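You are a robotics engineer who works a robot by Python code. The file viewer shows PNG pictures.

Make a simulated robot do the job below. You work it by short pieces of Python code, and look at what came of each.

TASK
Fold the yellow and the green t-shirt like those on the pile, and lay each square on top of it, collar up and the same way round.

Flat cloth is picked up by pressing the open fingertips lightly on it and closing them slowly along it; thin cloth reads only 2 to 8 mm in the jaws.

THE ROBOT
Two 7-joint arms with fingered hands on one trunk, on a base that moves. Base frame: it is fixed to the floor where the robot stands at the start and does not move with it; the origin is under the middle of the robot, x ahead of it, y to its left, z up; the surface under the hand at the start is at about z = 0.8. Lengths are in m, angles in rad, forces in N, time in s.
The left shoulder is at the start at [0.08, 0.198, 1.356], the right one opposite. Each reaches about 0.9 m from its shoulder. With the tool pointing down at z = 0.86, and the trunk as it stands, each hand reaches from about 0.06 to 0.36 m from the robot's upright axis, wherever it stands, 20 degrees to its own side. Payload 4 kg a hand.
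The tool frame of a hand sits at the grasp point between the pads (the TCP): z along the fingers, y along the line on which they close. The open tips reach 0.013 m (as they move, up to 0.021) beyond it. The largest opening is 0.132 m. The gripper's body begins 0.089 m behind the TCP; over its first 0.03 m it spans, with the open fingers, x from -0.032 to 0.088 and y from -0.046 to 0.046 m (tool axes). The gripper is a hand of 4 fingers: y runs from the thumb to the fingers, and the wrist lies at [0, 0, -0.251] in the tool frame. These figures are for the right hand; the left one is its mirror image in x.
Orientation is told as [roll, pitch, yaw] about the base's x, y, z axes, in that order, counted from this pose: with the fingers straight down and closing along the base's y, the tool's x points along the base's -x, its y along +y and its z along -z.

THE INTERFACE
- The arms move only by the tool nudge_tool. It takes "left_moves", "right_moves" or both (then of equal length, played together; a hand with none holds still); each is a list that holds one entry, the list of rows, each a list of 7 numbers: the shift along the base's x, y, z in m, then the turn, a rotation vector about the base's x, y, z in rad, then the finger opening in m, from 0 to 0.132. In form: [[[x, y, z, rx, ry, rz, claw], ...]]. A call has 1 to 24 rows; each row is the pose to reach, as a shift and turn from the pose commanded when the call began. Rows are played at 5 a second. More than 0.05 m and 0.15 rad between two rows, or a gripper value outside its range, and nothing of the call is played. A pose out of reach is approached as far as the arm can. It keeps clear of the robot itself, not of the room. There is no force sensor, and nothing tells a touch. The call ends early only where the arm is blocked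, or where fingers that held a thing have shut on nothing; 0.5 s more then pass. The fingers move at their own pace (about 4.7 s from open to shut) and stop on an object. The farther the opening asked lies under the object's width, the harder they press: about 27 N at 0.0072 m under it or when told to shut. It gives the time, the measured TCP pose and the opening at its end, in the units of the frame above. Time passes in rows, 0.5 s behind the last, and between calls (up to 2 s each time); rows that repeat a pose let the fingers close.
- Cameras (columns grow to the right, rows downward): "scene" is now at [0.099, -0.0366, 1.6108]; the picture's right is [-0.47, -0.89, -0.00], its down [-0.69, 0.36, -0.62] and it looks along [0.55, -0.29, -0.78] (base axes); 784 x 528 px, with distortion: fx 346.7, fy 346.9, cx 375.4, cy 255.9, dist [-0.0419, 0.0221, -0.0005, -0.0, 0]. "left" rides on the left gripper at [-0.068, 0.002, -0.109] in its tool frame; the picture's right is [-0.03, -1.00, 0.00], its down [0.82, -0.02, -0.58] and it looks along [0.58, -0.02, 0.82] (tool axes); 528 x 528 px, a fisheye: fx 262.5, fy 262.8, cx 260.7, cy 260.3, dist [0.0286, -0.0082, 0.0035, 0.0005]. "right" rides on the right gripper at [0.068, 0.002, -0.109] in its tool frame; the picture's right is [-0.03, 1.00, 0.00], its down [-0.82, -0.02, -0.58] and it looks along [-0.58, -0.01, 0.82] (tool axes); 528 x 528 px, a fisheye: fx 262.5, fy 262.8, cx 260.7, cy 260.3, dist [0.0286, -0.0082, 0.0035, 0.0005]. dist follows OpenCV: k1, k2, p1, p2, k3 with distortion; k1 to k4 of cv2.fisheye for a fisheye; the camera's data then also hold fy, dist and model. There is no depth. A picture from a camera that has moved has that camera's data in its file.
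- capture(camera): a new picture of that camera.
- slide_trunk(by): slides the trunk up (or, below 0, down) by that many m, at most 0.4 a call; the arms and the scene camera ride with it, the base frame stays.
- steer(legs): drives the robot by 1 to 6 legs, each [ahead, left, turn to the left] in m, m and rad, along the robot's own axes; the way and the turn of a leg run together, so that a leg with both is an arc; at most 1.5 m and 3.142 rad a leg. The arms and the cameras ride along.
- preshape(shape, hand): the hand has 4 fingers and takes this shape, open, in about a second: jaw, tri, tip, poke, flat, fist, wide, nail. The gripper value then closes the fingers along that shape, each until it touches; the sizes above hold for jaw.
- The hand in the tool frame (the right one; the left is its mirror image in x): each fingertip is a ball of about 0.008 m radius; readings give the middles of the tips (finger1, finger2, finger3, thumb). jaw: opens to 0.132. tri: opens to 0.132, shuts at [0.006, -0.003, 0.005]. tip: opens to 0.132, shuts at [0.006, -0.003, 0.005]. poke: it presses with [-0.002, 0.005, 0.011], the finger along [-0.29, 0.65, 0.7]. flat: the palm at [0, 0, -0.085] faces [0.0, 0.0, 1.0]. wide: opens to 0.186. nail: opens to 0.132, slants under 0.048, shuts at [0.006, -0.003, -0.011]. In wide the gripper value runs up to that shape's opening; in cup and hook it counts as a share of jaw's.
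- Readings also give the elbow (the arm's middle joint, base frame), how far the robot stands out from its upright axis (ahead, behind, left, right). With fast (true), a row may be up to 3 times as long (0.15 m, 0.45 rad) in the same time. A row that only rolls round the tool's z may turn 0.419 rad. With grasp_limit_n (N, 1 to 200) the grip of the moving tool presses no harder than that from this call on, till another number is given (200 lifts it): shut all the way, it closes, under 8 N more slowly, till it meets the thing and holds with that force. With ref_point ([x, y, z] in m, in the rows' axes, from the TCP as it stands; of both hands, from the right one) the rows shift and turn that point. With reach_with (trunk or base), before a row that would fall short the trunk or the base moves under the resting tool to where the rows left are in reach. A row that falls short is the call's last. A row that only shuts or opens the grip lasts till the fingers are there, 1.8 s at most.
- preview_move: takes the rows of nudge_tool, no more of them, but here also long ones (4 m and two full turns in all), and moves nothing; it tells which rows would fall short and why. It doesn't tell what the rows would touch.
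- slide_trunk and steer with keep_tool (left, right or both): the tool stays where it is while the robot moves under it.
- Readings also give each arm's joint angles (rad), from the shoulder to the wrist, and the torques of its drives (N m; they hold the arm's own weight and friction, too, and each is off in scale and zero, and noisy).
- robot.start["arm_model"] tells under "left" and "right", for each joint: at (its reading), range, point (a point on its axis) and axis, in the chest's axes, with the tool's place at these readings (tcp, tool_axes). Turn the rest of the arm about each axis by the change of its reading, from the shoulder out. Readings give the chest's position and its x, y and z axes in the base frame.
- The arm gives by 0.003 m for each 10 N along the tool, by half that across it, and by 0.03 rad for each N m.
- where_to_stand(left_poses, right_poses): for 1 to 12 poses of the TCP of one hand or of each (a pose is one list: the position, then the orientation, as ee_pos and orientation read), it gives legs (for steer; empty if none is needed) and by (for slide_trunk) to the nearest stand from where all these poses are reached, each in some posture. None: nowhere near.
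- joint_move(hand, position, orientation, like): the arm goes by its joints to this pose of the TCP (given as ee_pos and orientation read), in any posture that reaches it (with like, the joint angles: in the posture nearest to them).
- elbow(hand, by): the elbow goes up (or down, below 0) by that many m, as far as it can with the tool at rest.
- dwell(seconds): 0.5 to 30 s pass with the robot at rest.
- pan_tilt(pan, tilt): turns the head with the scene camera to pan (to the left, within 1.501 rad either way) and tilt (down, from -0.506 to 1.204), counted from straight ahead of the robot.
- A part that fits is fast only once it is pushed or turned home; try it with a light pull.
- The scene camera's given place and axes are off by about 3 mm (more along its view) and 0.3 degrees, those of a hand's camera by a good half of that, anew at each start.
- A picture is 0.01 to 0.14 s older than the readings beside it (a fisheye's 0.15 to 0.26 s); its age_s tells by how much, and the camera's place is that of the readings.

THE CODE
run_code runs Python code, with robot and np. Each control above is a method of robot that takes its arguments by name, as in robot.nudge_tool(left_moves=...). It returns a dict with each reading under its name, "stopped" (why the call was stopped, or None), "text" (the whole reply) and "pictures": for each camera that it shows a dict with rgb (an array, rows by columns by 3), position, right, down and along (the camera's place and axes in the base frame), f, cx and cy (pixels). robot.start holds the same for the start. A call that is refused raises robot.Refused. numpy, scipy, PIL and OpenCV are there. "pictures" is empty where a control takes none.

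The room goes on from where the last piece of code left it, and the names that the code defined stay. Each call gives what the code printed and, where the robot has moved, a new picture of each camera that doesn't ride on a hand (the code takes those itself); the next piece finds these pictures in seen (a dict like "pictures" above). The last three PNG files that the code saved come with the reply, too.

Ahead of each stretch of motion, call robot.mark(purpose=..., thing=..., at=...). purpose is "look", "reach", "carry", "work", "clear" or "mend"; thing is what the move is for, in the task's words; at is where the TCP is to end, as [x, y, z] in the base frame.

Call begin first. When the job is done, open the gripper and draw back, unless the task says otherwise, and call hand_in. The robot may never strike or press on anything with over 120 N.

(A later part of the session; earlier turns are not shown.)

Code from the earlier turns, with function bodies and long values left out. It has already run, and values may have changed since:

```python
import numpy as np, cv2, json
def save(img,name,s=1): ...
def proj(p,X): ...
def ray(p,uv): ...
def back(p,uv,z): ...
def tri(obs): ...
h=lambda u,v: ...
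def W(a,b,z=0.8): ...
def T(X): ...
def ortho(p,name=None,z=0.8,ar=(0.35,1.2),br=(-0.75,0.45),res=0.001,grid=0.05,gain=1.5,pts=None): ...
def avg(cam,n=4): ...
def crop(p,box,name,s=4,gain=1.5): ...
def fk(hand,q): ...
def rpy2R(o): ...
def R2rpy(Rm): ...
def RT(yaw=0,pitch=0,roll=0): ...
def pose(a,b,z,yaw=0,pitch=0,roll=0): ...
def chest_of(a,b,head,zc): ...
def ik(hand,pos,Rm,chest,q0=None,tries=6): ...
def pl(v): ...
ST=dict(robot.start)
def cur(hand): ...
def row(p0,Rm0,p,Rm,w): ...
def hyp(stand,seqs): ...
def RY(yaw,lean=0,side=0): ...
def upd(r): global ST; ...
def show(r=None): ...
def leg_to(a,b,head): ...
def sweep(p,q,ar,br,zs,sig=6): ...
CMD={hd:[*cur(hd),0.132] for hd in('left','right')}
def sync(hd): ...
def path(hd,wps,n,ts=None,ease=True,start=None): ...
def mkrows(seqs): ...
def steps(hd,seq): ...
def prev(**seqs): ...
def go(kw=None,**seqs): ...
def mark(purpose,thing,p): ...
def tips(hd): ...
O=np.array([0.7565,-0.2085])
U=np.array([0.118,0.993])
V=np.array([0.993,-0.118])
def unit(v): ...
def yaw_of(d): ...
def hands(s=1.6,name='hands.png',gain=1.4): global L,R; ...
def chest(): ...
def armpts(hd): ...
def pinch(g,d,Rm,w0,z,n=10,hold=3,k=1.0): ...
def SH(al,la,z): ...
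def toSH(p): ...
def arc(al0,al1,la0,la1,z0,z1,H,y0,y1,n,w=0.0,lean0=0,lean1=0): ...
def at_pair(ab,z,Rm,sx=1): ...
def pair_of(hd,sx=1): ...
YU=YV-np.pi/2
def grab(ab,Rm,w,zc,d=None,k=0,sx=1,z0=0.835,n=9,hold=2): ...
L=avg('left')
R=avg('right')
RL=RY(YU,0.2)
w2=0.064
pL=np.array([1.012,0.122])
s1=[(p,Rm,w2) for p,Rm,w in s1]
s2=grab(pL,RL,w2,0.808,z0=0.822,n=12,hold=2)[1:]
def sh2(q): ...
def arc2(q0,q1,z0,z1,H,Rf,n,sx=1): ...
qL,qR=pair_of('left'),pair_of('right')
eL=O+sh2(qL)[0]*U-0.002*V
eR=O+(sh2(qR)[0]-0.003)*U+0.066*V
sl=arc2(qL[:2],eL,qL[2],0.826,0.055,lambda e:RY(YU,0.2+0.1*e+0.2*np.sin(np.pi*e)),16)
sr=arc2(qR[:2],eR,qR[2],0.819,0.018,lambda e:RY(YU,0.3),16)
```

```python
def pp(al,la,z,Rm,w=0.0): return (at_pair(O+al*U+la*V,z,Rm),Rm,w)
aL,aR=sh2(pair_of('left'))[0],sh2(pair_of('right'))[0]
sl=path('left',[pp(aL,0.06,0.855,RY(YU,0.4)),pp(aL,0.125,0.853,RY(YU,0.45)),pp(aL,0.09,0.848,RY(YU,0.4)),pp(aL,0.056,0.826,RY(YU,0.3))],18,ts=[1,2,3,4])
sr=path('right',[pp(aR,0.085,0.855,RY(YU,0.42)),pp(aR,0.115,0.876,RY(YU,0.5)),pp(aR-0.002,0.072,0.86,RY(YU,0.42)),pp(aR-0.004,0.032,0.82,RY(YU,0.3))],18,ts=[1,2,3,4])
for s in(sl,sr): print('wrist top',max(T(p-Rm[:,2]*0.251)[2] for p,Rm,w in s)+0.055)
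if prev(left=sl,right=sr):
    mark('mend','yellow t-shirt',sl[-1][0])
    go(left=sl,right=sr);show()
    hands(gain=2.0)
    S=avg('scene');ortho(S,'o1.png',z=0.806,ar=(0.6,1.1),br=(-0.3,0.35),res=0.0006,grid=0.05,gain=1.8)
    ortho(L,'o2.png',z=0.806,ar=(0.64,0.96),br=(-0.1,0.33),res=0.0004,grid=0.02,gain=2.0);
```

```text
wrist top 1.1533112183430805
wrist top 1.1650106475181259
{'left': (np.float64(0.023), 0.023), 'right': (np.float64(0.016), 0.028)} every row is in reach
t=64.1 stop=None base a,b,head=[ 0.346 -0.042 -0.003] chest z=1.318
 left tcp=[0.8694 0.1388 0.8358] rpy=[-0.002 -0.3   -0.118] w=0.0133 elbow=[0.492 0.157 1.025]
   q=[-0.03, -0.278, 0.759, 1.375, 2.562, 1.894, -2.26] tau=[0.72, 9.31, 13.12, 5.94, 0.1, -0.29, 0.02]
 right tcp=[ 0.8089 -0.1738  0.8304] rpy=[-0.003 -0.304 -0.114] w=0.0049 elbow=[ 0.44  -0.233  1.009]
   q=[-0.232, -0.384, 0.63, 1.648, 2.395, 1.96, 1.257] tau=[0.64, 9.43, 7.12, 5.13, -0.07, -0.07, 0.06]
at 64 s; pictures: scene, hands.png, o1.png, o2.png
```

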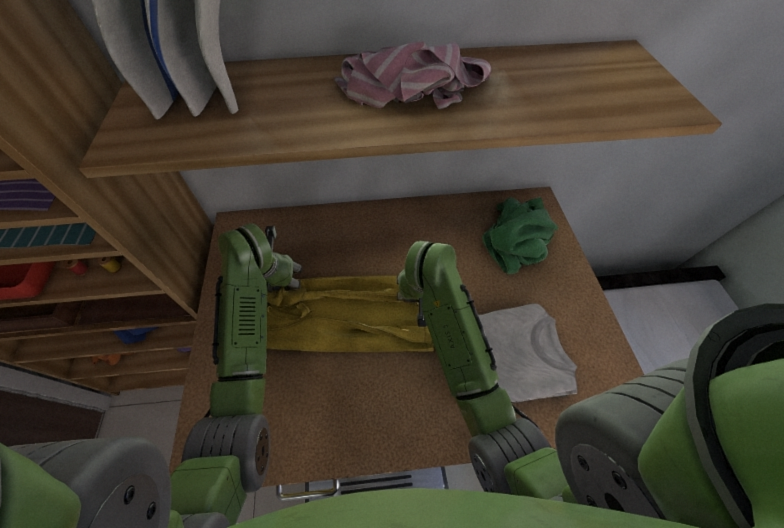

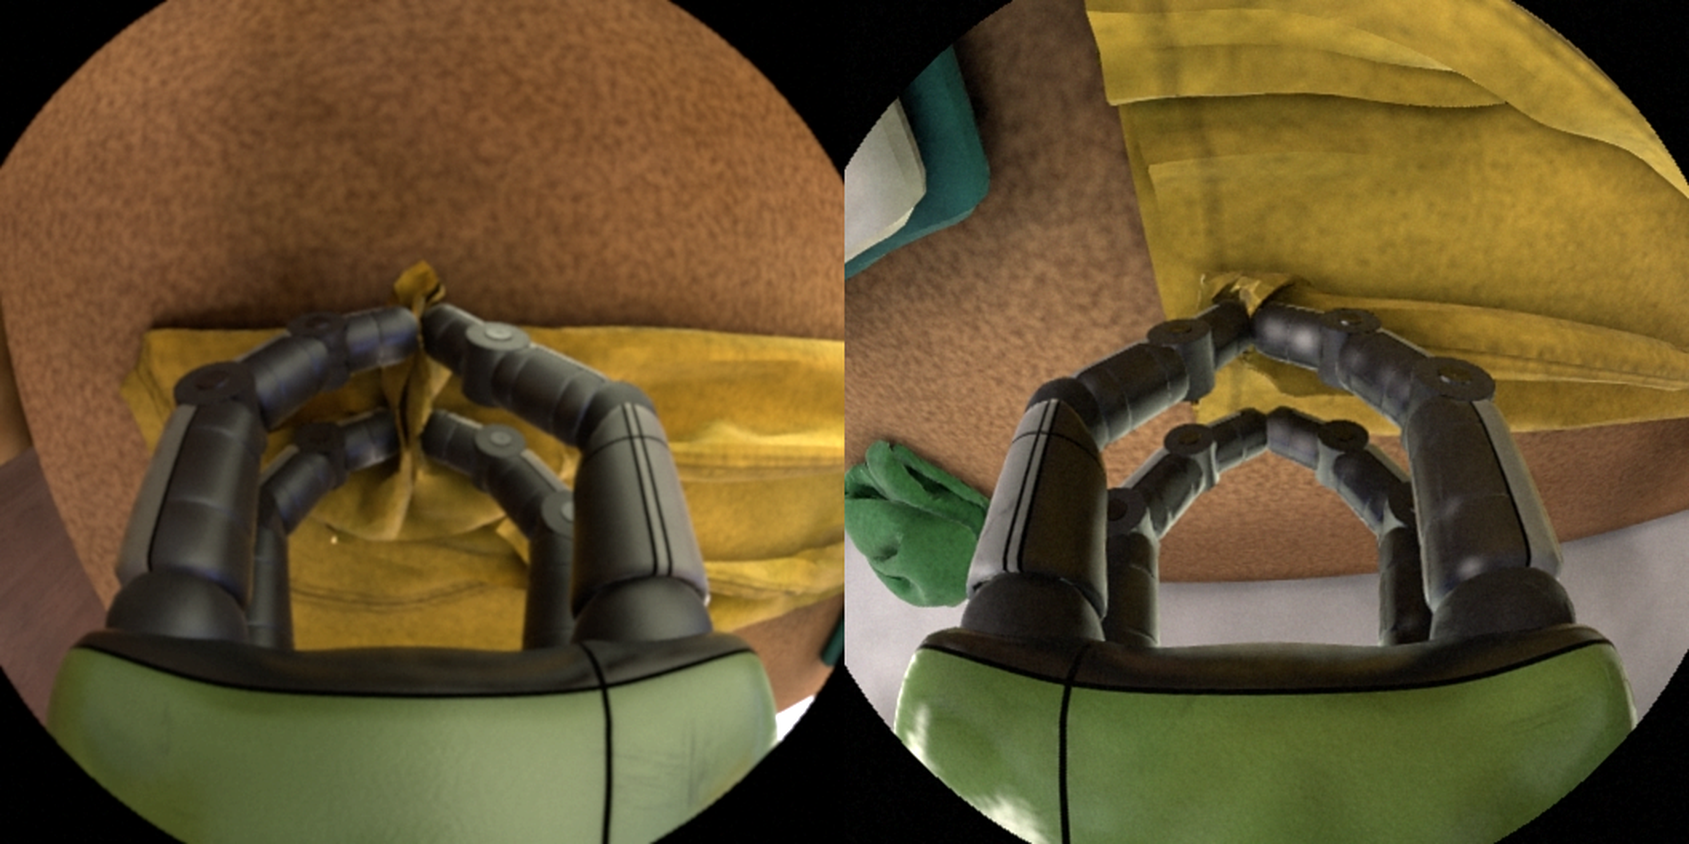

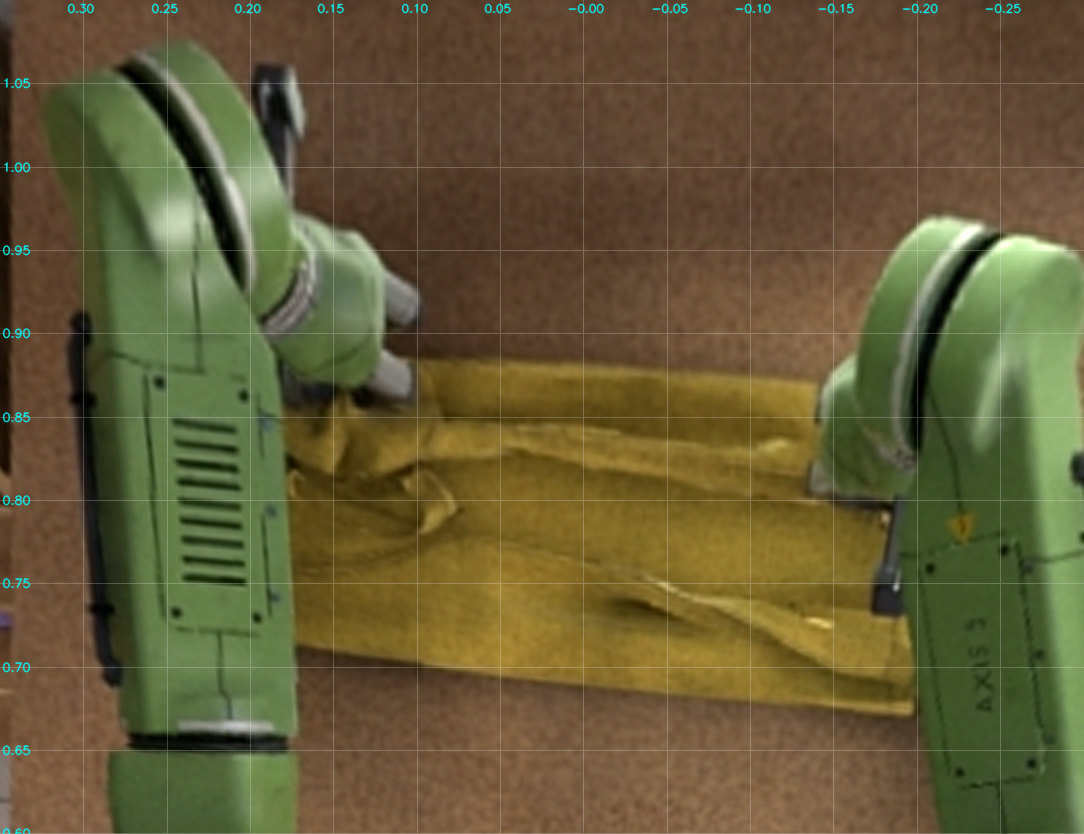

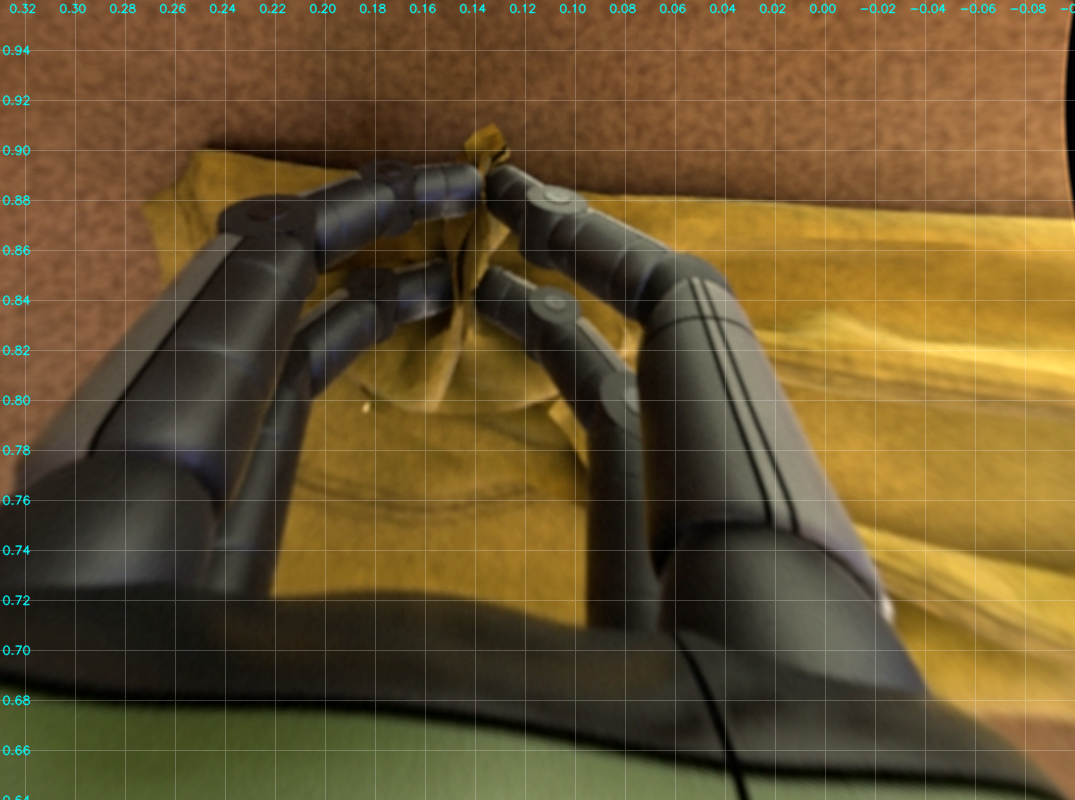

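```python
sl=path('left',[pp(aL,0.10,0.872,RY(YU,0.48)),pp(aL+0.005,0.168,0.893,RY(YU,0.6)),pp(aL+0.003,0.10,0.885,RY(YU,0.8)),pp(aL,0.035,0.842,RY(YU,0.9))],20,ts=[1,2,3,4.2])
print('wrist top',max(T(p-Rm[:,2]*0.251)[2] for p,Rm,w in sl)+0.055)
if prev(left=sl):
    mark('mend','yellow t-shirt',sl[-1][0])
    go(left=sl);show()
    hands(gain=2.0)
    S=avg('scene');ortho(S,'o1.png',z=0.806,ar=(0.6,1.1),br=(-0.3,0.35),res=0.0006,grid=0.05,gain=1.8)
    ortho(L,'o2.png',z=0.806,ar=(0.64,0.96),br=(-0.1,0.33),res=0.0004,grid=0.02,gain=2.0);
```

```text
wrist top 1.171299528692129
{'left': (np.float64(0.024), 0.054)} left hand would fall short: row 16, 17, 18, 19, 20 (row 16: joint 5 at its end (1 is at the shoulder); short by 0.012 m and 0.017 rad; another posture of the arm reaches the last pose; with reach_with the robot looks for a place from which the rows are in reach)
at 64 s; pictures: scene
```

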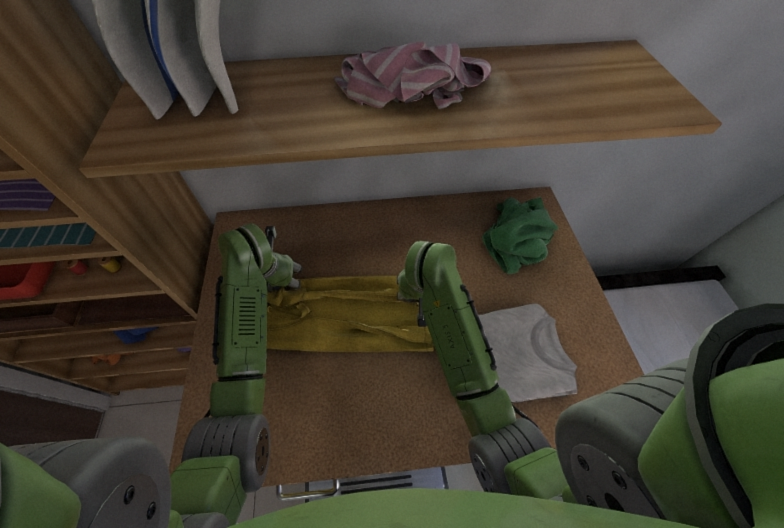

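```python
for ln,sd in[(0.85,0.15),(0.85,-0.15),(0.7,0.0),(0.6,0)]:
    sl=path('left',[pp(aL,0.10,0.872,RY(YU,0.48)),pp(aL+0.005,0.168,0.893,RY(YU,0.6,sd*.5)),pp(aL+0.003,0.10,0.885,RY(YU,(ln+.6)/2,sd)),pp(aL,0.035,0.84,RY(YU,ln,sd))],20,ts=[1,2,3,4.2])
    if prev(left=sl):
        print('using',ln,sd)
        mark('mend','yellow t-shirt',sl[-1][0])
        go(left=sl);show()
        hands(gain=2.0)
        S=avg('scene');ortho(S,'o1.png',z=0.806,ar=(0.6,1.1),br=(-0.3,0.35),res=0.0006,grid=0.05,gain=1.8)
        ortho(L,'o2.png',z=0.806,ar=(0.64,0.96),br=(-0.1,0.33),res=0.0004,grid=0.02,gain=2.0)
        break
```

```text
{'left': (np.float64(0.024), 0.038)} every row is in reach
using 0.85 0.15
t=69.2 stop=None base a,b,head=[ 0.346 -0.042 -0.003] chest z=1.318
 left tcp=[0.8417 0.1396 0.8568] rpy=[ 0.215 -0.819 -0.276] w=0.0111 elbow=[0.348 0.166 1.013]
   q=[-0.096, -0.637, 0.541, 1.824, 2.756, 1.044, -1.906] tau=[1.2, 3.79, 10.66, 6.35, 0.01, -0.71, -0.01]
 right tcp=[ 0.8086 -0.1738  0.8305] rpy=[-0.003 -0.304 -0.114] w=0.0029 elbow=[ 0.44  -0.233  1.009]
   q=[-0.232, -0.382, 0.63, 1.644, 2.395, 1.96, 1.257] tau=[0.89, 8.97, 7.51, 4.82, -0.05, -0.15, 0.04]
at 70 s; pictures: scene, hands.png, o1.png, o2.png
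```

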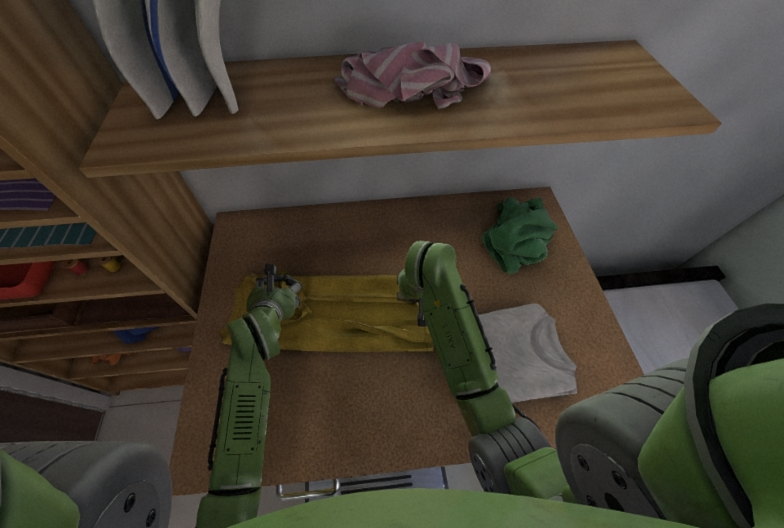

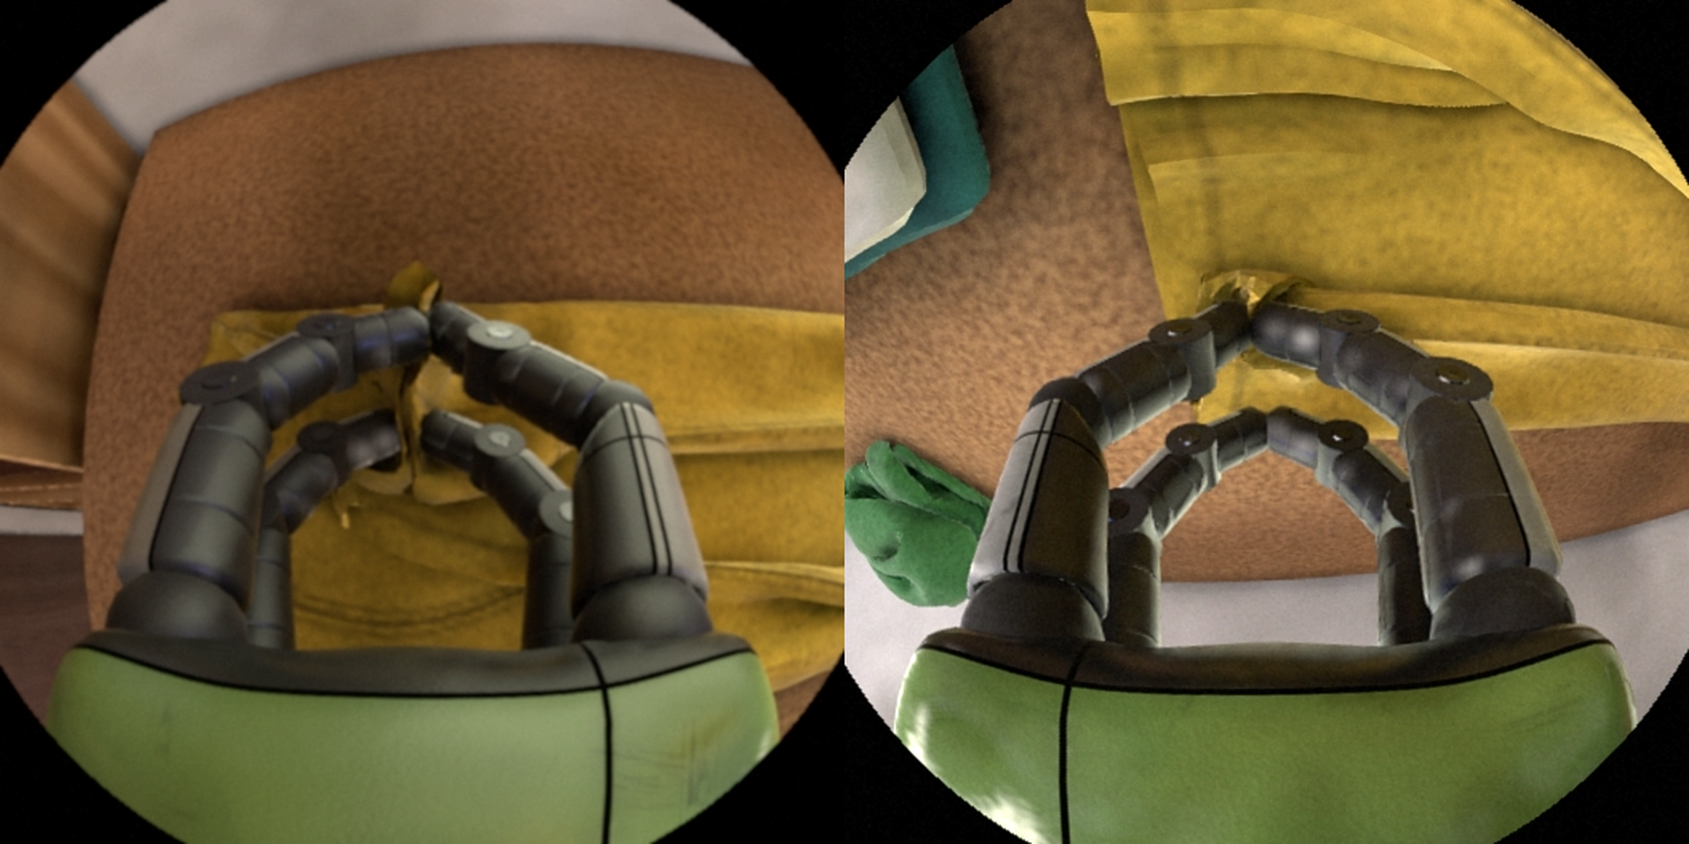

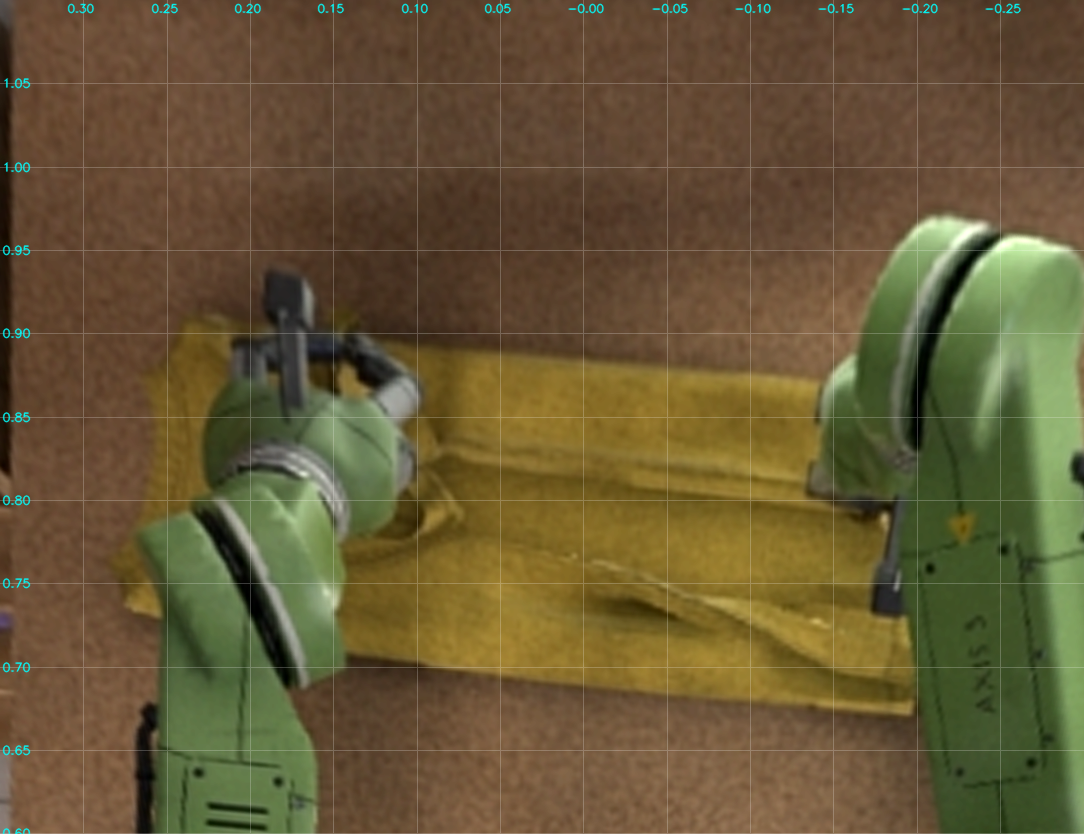

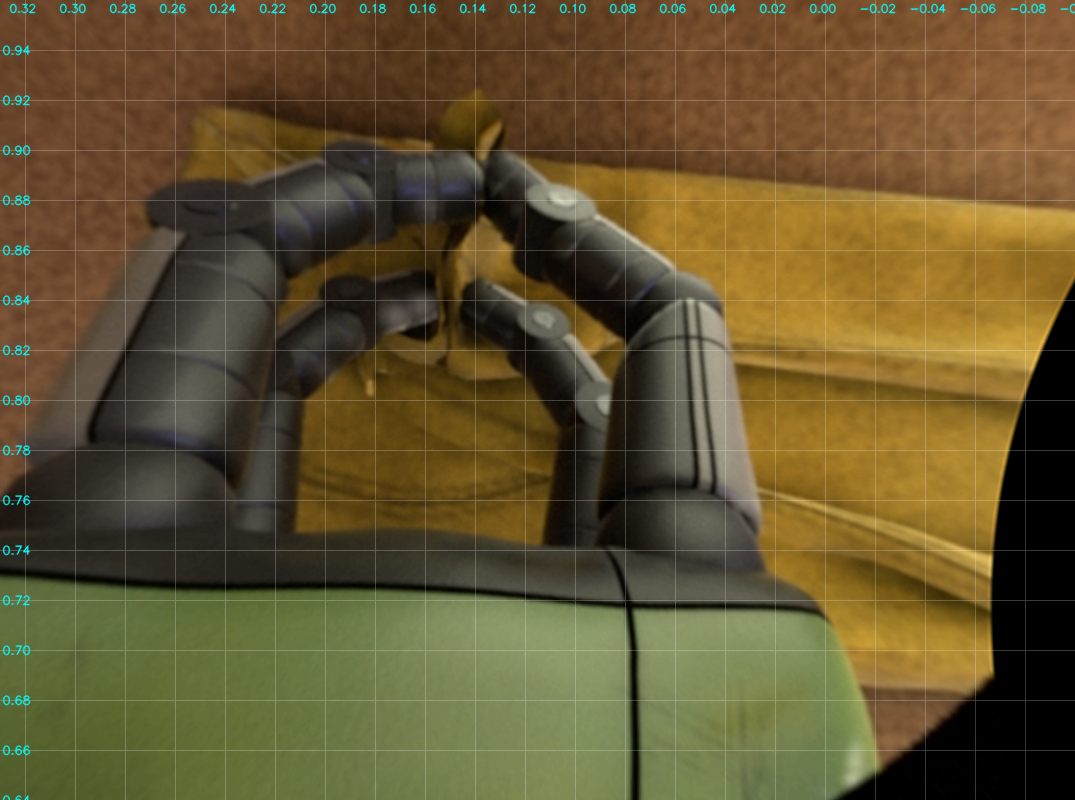

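```python
Rl=CMD['left'][1]; Rr=CMD['right'][1]
sl=[pp(aL,la,z,Rl,w) for la,z,w in[(0.03,0.838,0),(0.024,0.835,0.02),(0.018,0.834,0.03),(0.012,0.834,0.04),(0.006,0.834,0.045),(0.0,0.835,0.05),(-0.006,0.837,0.05),(-0.012,0.842,0.05),(-0.018,0.852,0.05),(-0.024,0.866,0.05),(-0.03,0.882,0.05),(-0.034,0.895,0.05),(-0.036,0.902,0.05)]]
sr=[pp(aR-0.004-d,0.032,z,Rr,w) for d,z,w in[(0,0.82,0),(0.002,0.82,0.015),(0.005,0.82,0.02),(0.008,0.82,0.025),(0.011,0.82,0.03),(0.014,0.821,0.034),(0.015,0.824,0.04),(0.015,0.83,0.045),(0.015,0.84,0.05),(0.015,0.852,0.05),(0.015,0.863,0.05),(0.015,0.871,0.05),(0.015,0.875,0.05)]]
if prev(left=sl,right=sr):
    mark('clear','yellow t-shirt',sl[-1][0])
    go(left=sl,right=sr);show()
    hands(gain=1.8)
    S=avg('scene');ortho(S,'o1.png',z=0.806,ar=(0.6,1.1),br=(-0.3,0.35),res=0.0006,grid=0.05,gain=1.8)
    ortho(L,'o2.png',z=0.806,ar=(0.64,0.96),br=(-0.1,0.33),res=0.0004,grid=0.02,gain=2.0);
```

```text
{'left': (np.float64(0.017), 0.0), 'right': (np.float64(0.012), 0.0)} every row is in reach
t=72.8 stop=None base a,b,head=[ 0.346 -0.042 -0.003] chest z=1.318
 left tcp=[0.7713 0.1485 0.9184] rpy=[ 0.215 -0.82  -0.276] w=0.0497 elbow=[0.28  0.172 1.045]
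   q=[-0.084, -0.911, 0.611, 2.126, 2.738, 1.159, -1.969] tau=[0.74, 0.82, 8.61, 6.14, 0.07, -0.86, 0.03]
 right tcp=[ 0.807  -0.188   0.8856] rpy=[-0.003 -0.304 -0.114] w=0.0485 elbow=[ 0.448 -0.232  1.02 ]
   q=[-0.187, -0.428, 0.773, 1.695, 2.285, 2.176, 1.079] tau=[0.2, 9.75, 7.37, 4.76, -0.01, -0.16, 0.02]
at 73 s; pictures: scene, hands.png, o1.png, o2.png
```

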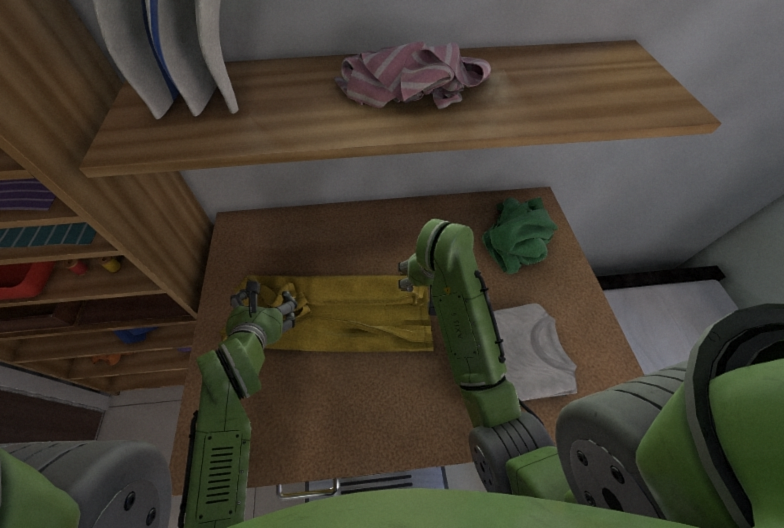

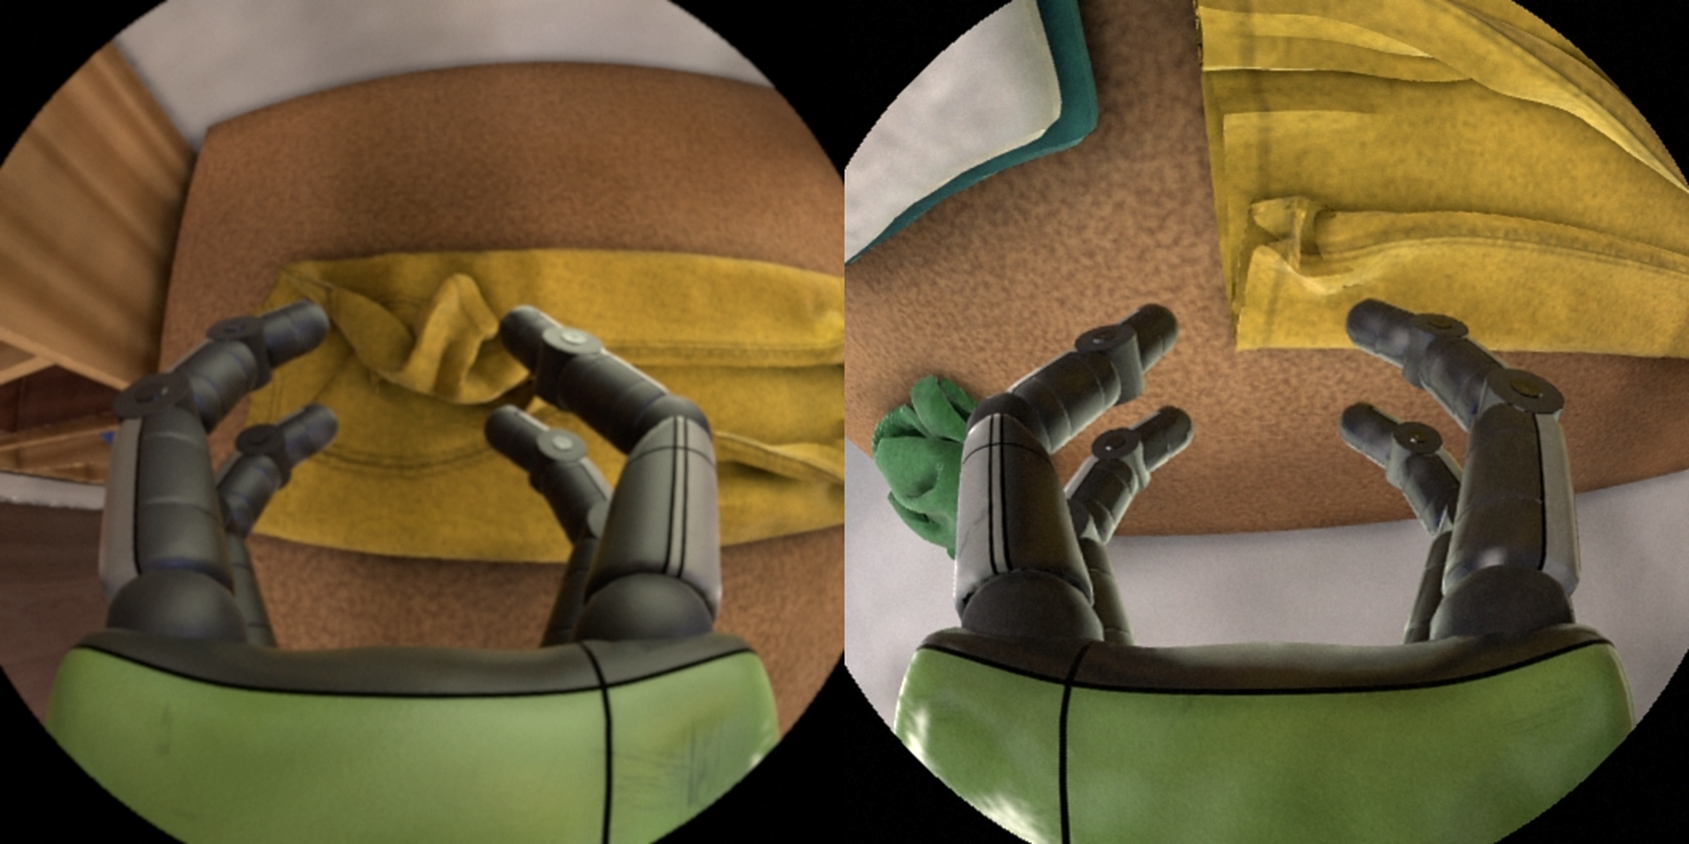

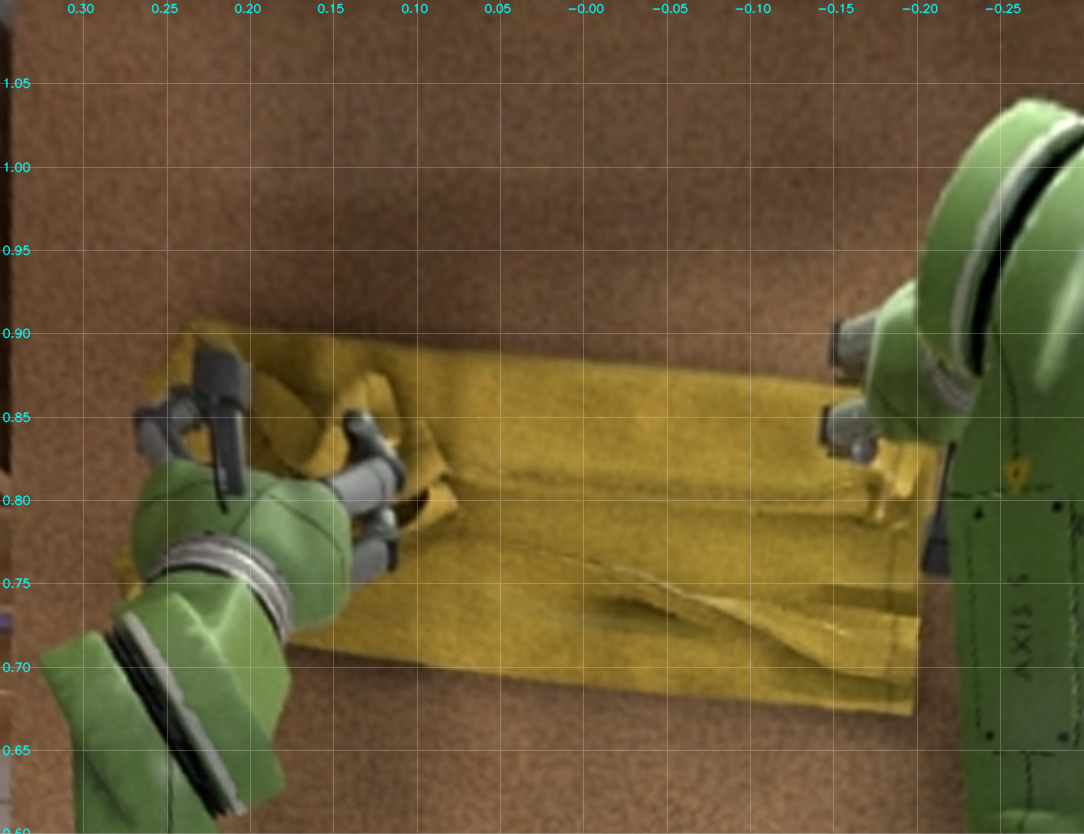

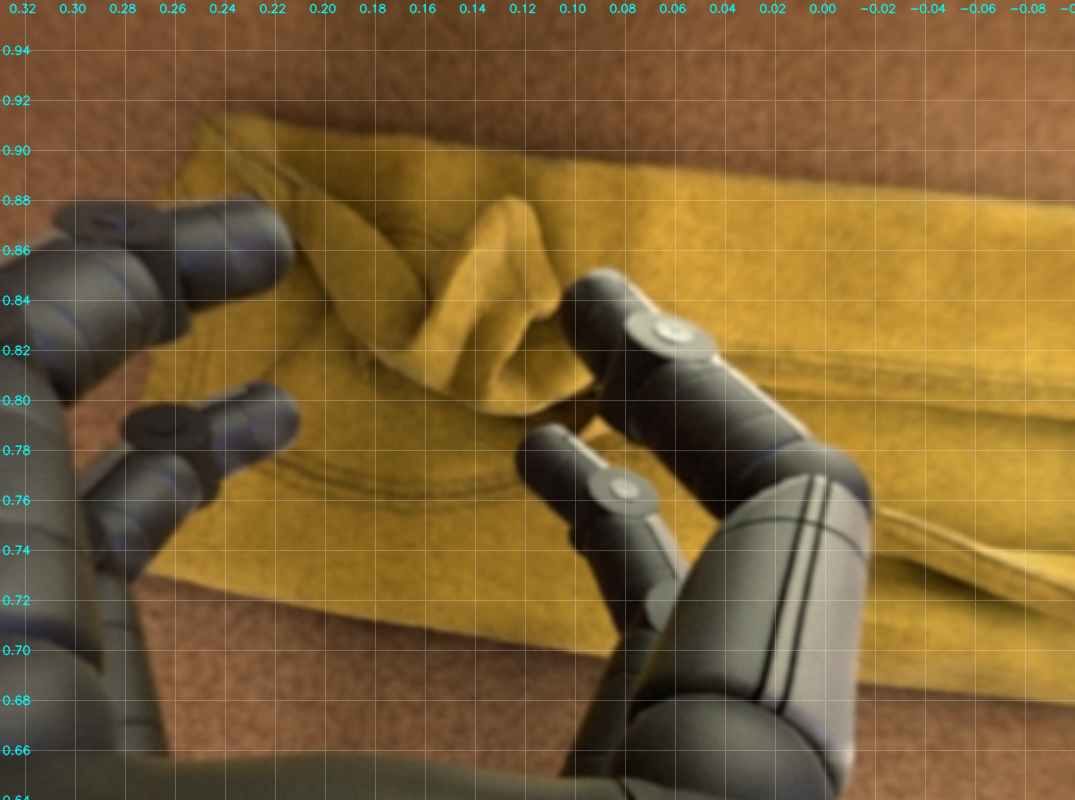

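```python
for ab,uv in[((0.873,0.123),(460/1.6,277/1.6))]:
    us=proj(S,W(ab[0],ab[1],0.806)[None])[0]
    X,e=tri([(S,us),(L,uv)]);print(T(X),e)
crop(S,(210,255,330,365),'c1.png',8,1.9); crop(L,(150,140,380,320),'c2.png',5,1.9)
```

```text
[0.87645096 0.12390672 0.80475451] [array([-0.2, -1. ]), array([0.6, 2.3])]
at 73 s; pictures: c1.png, c2.png
```

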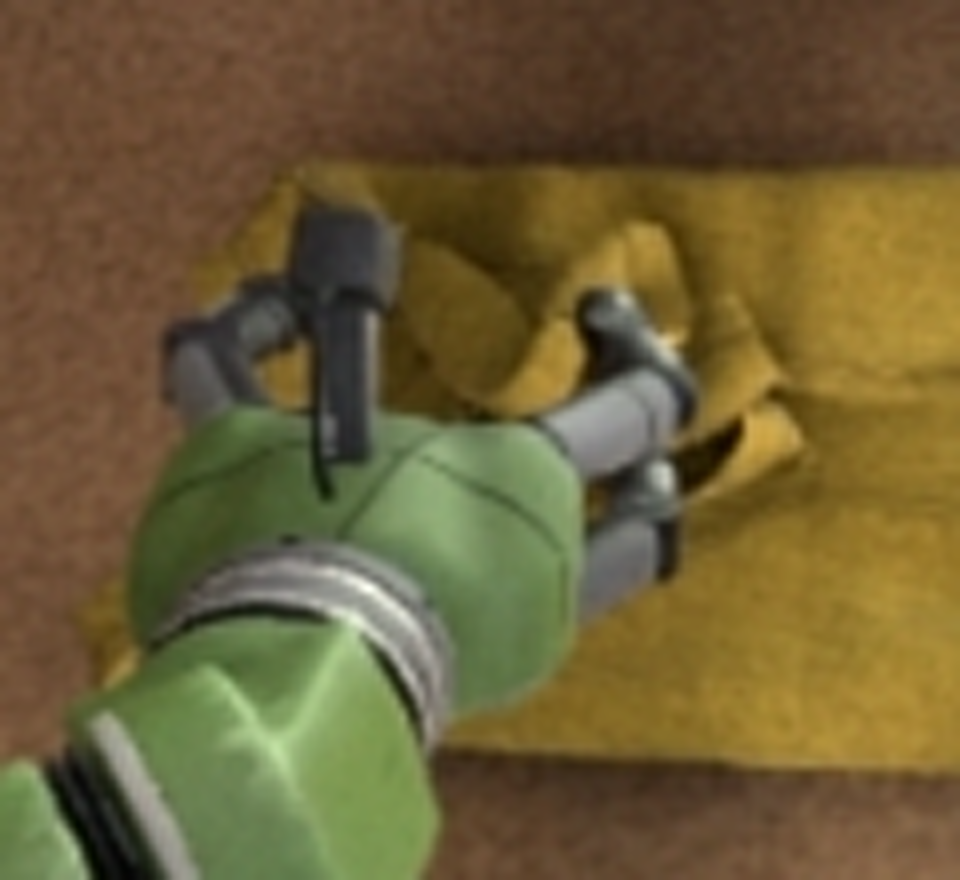

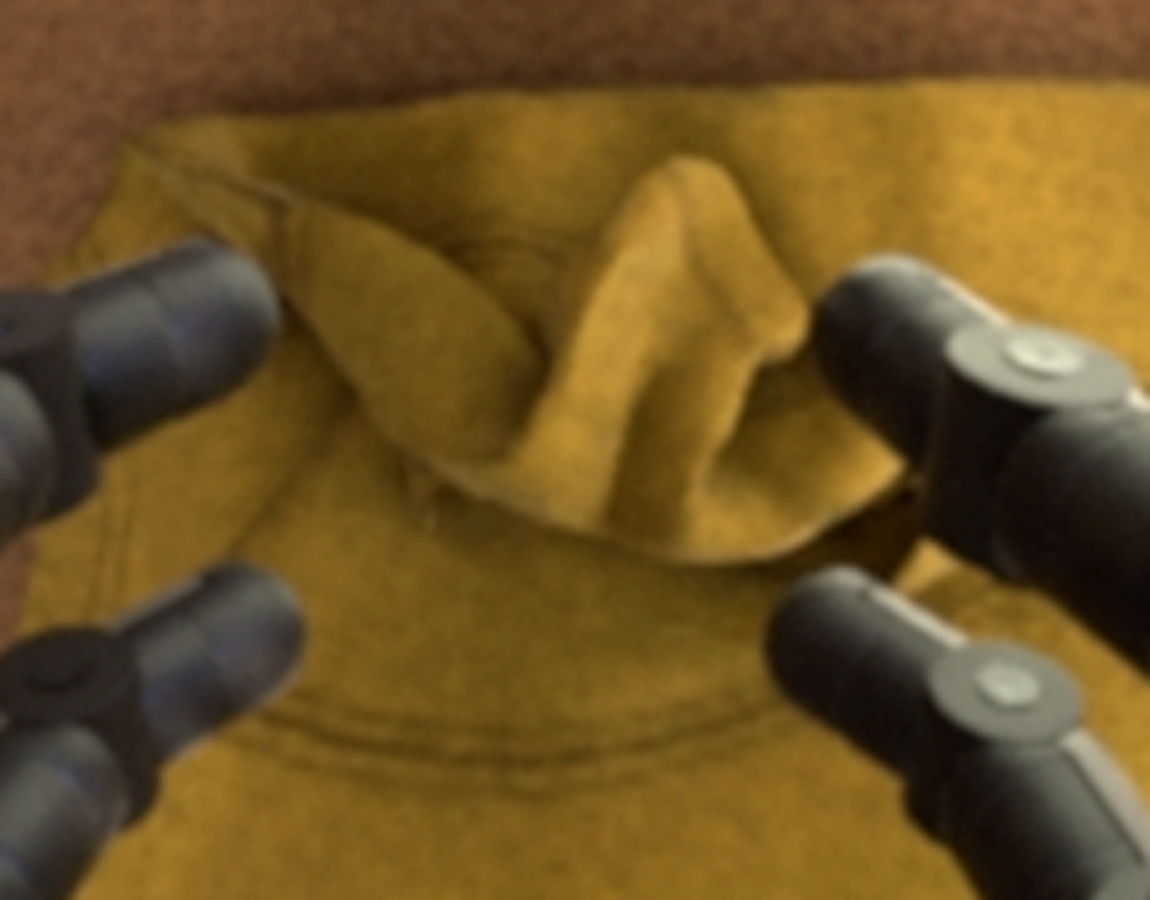

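```python
RL=RY(YU,0.4); pc=np.array([0.864,0.125])
s1=path('left',[(at_pair(pc+[-0.01,0.003],0.86,RY(YU,0.5)),RY(YU,0.5),0.045),(at_pair(pc,0.8195,RL),RL,0.042)],11)
s2=[(at_pair(pc,0.8195,RL),RL,w) for w in np.linspace(0.036,0,7)]+[(at_pair(pc,0.8195,RL),RL,0)]*2
if prev(left=s1+s2):
    mark('mend','yellow t-shirt',s2[-1][0])
    go(left=s1+s2);show();print(ST['left_fingertips'])
    hands(gain=1.8)
```

```text
{'left': (np.float64(0.017), 0.058)} every row is in reach
t=79.0 stop=None base a,b,head=[ 0.346 -0.042 -0.003] chest z=1.318
 left tcp=[0.8787 0.1236 0.8312] rpy=[-0.004 -0.398 -0.114] w=0.0000 elbow=[0.477 0.156 1.02 ]
   q=[-0.066, -0.312, 0.731, 1.414, 2.635, 1.721, -2.145] tau=[0.67, 9.05, 12.7, 6.0, 0.12, -0.43, 0.01]
 right tcp=[ 0.8072 -0.189   0.8857] rpy=[-0.003 -0.304 -0.114] w=0.0485 elbow=[ 0.447 -0.232  1.02 ]
   q=[-0.185, -0.429, 0.775, 1.696, 2.285, 2.178, 1.077] tau=[0.85, 9.01, 7.64, 4.51, 0.07, -0.08, 0.01]

[[-0.0179, 0.005, 0.0069], [0.0183, 0.0059, 0.0067], [0.0181, -0.0049, 0.0071], [-0.0183, -0.0042, 0.0062]]
at 81 s; pictures: scene, hands.png
```

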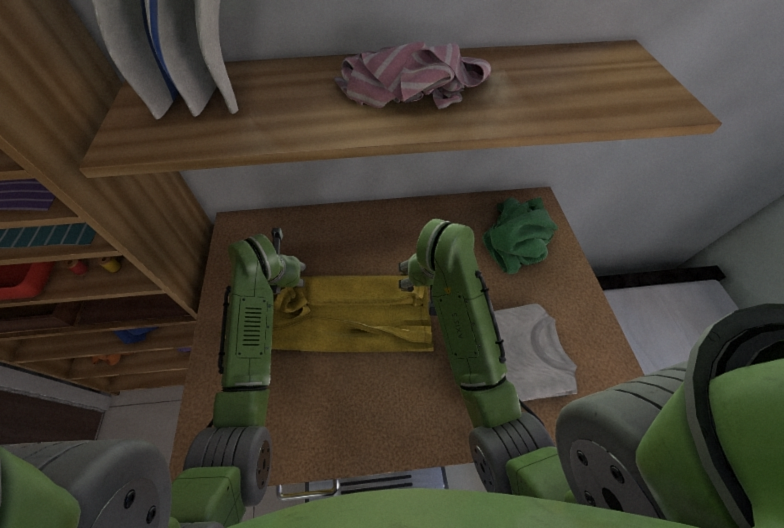

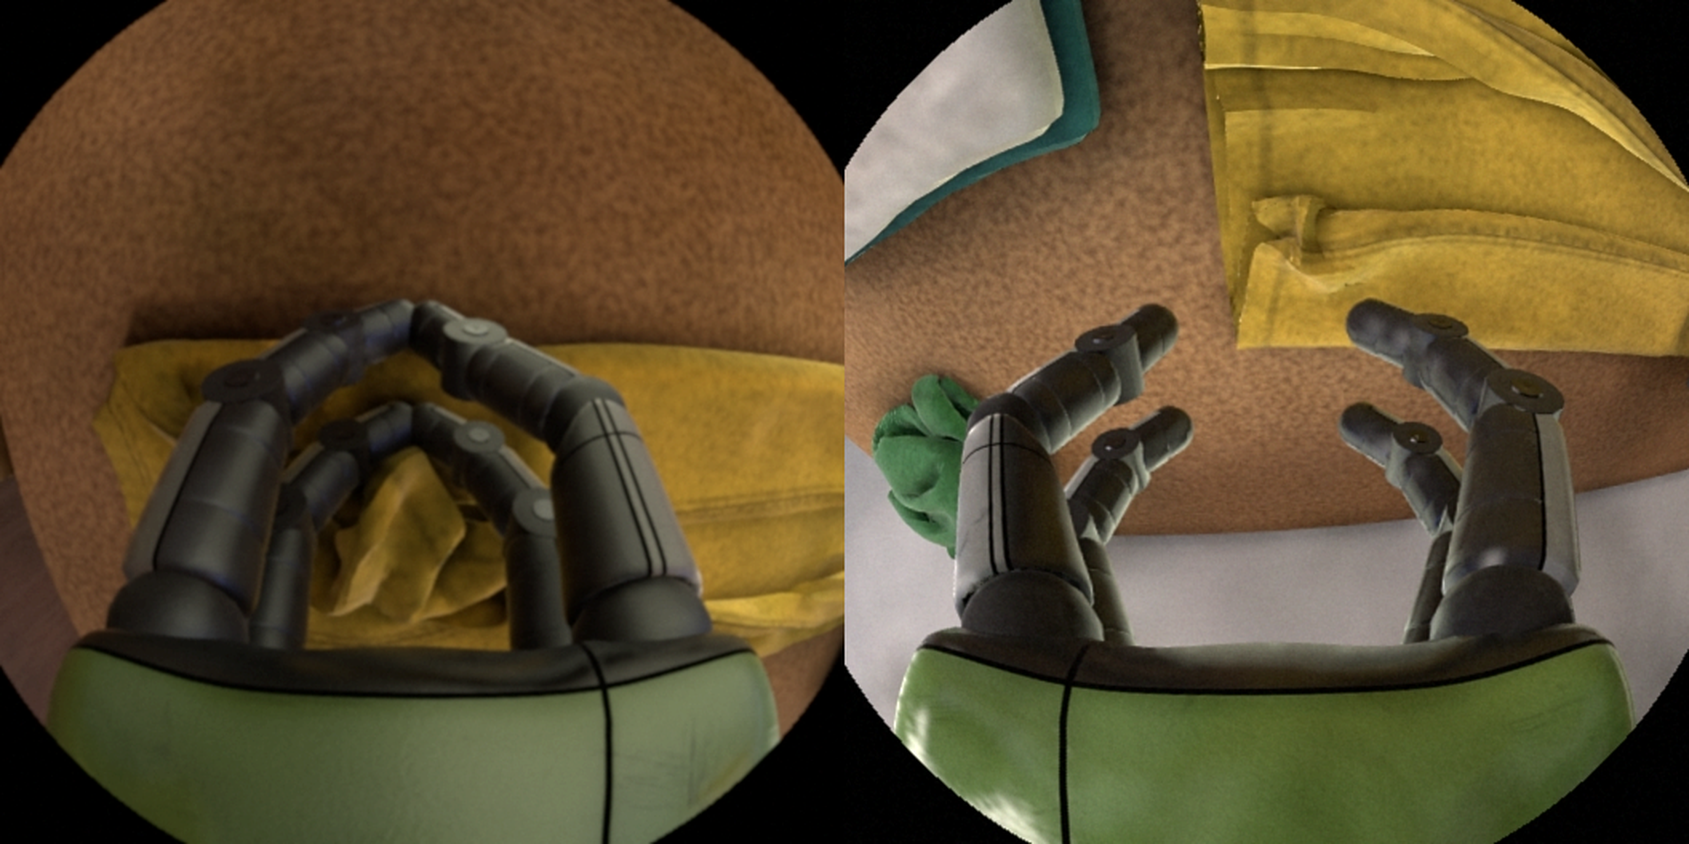

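```python
sl=path('left',[(at_pair([0.83,0.132],0.823,RL),RL,0),(at_pair([0.775,0.143],0.8245,RL),RL,0),(at_pair([0.735,0.15],0.824,RL),RL,0),(at_pair([0.715,0.154],0.835,RL),RL,0),(at_pair([0.71,0.16],0.875,RL),RL,0)],20)
if prev(left=sl):
    mark('mend','yellow t-shirt',sl[-1][0])
    go(left=sl);show()
    hands(gain=1.8)
    S=avg('scene');ortho(S,'o1.png',z=0.806,ar=(0.6,1.1),br=(-0.3,0.35),res=0.0006,grid=0.05,gain=1.8)
    ortho(L,'o2.png',z=0.806,ar=(0.64,0.96),br=(-0.1,0.33),res=0.0004,grid=0.02,gain=2.0);
```

```text
{'left': (np.float64(0.013), 0.0)} every row is in reach
t=87.9 stop=None base a,b,head=[ 0.346 -0.042 -0.003] chest z=1.318
 left tcp=[0.7245 0.1581 0.8866] rpy=[-0.004 -0.398 -0.114] w=0.0000 elbow=[0.33  0.154 1.044]
   q=[0.056, -0.888, 0.864, 1.958, 2.615, 1.869, -2.325] tau=[0.86, 1.77, 10.37, 5.89, 0.13, -0.28, -0.06]
 right tcp=[ 0.807  -0.189   0.8858] rpy=[-0.003 -0.304 -0.114] w=0.0485 elbow=[ 0.449 -0.233  1.02 ]
   q=[-0.185, -0.428, 0.775, 1.695, 2.285, 2.178, 1.077] tau=[0.77, 9.06, 7.86, 4.84, 0.01, -0.07, 0.03]
at 88 s; pictures: scene, hands.png, o1.png, o2.png
```

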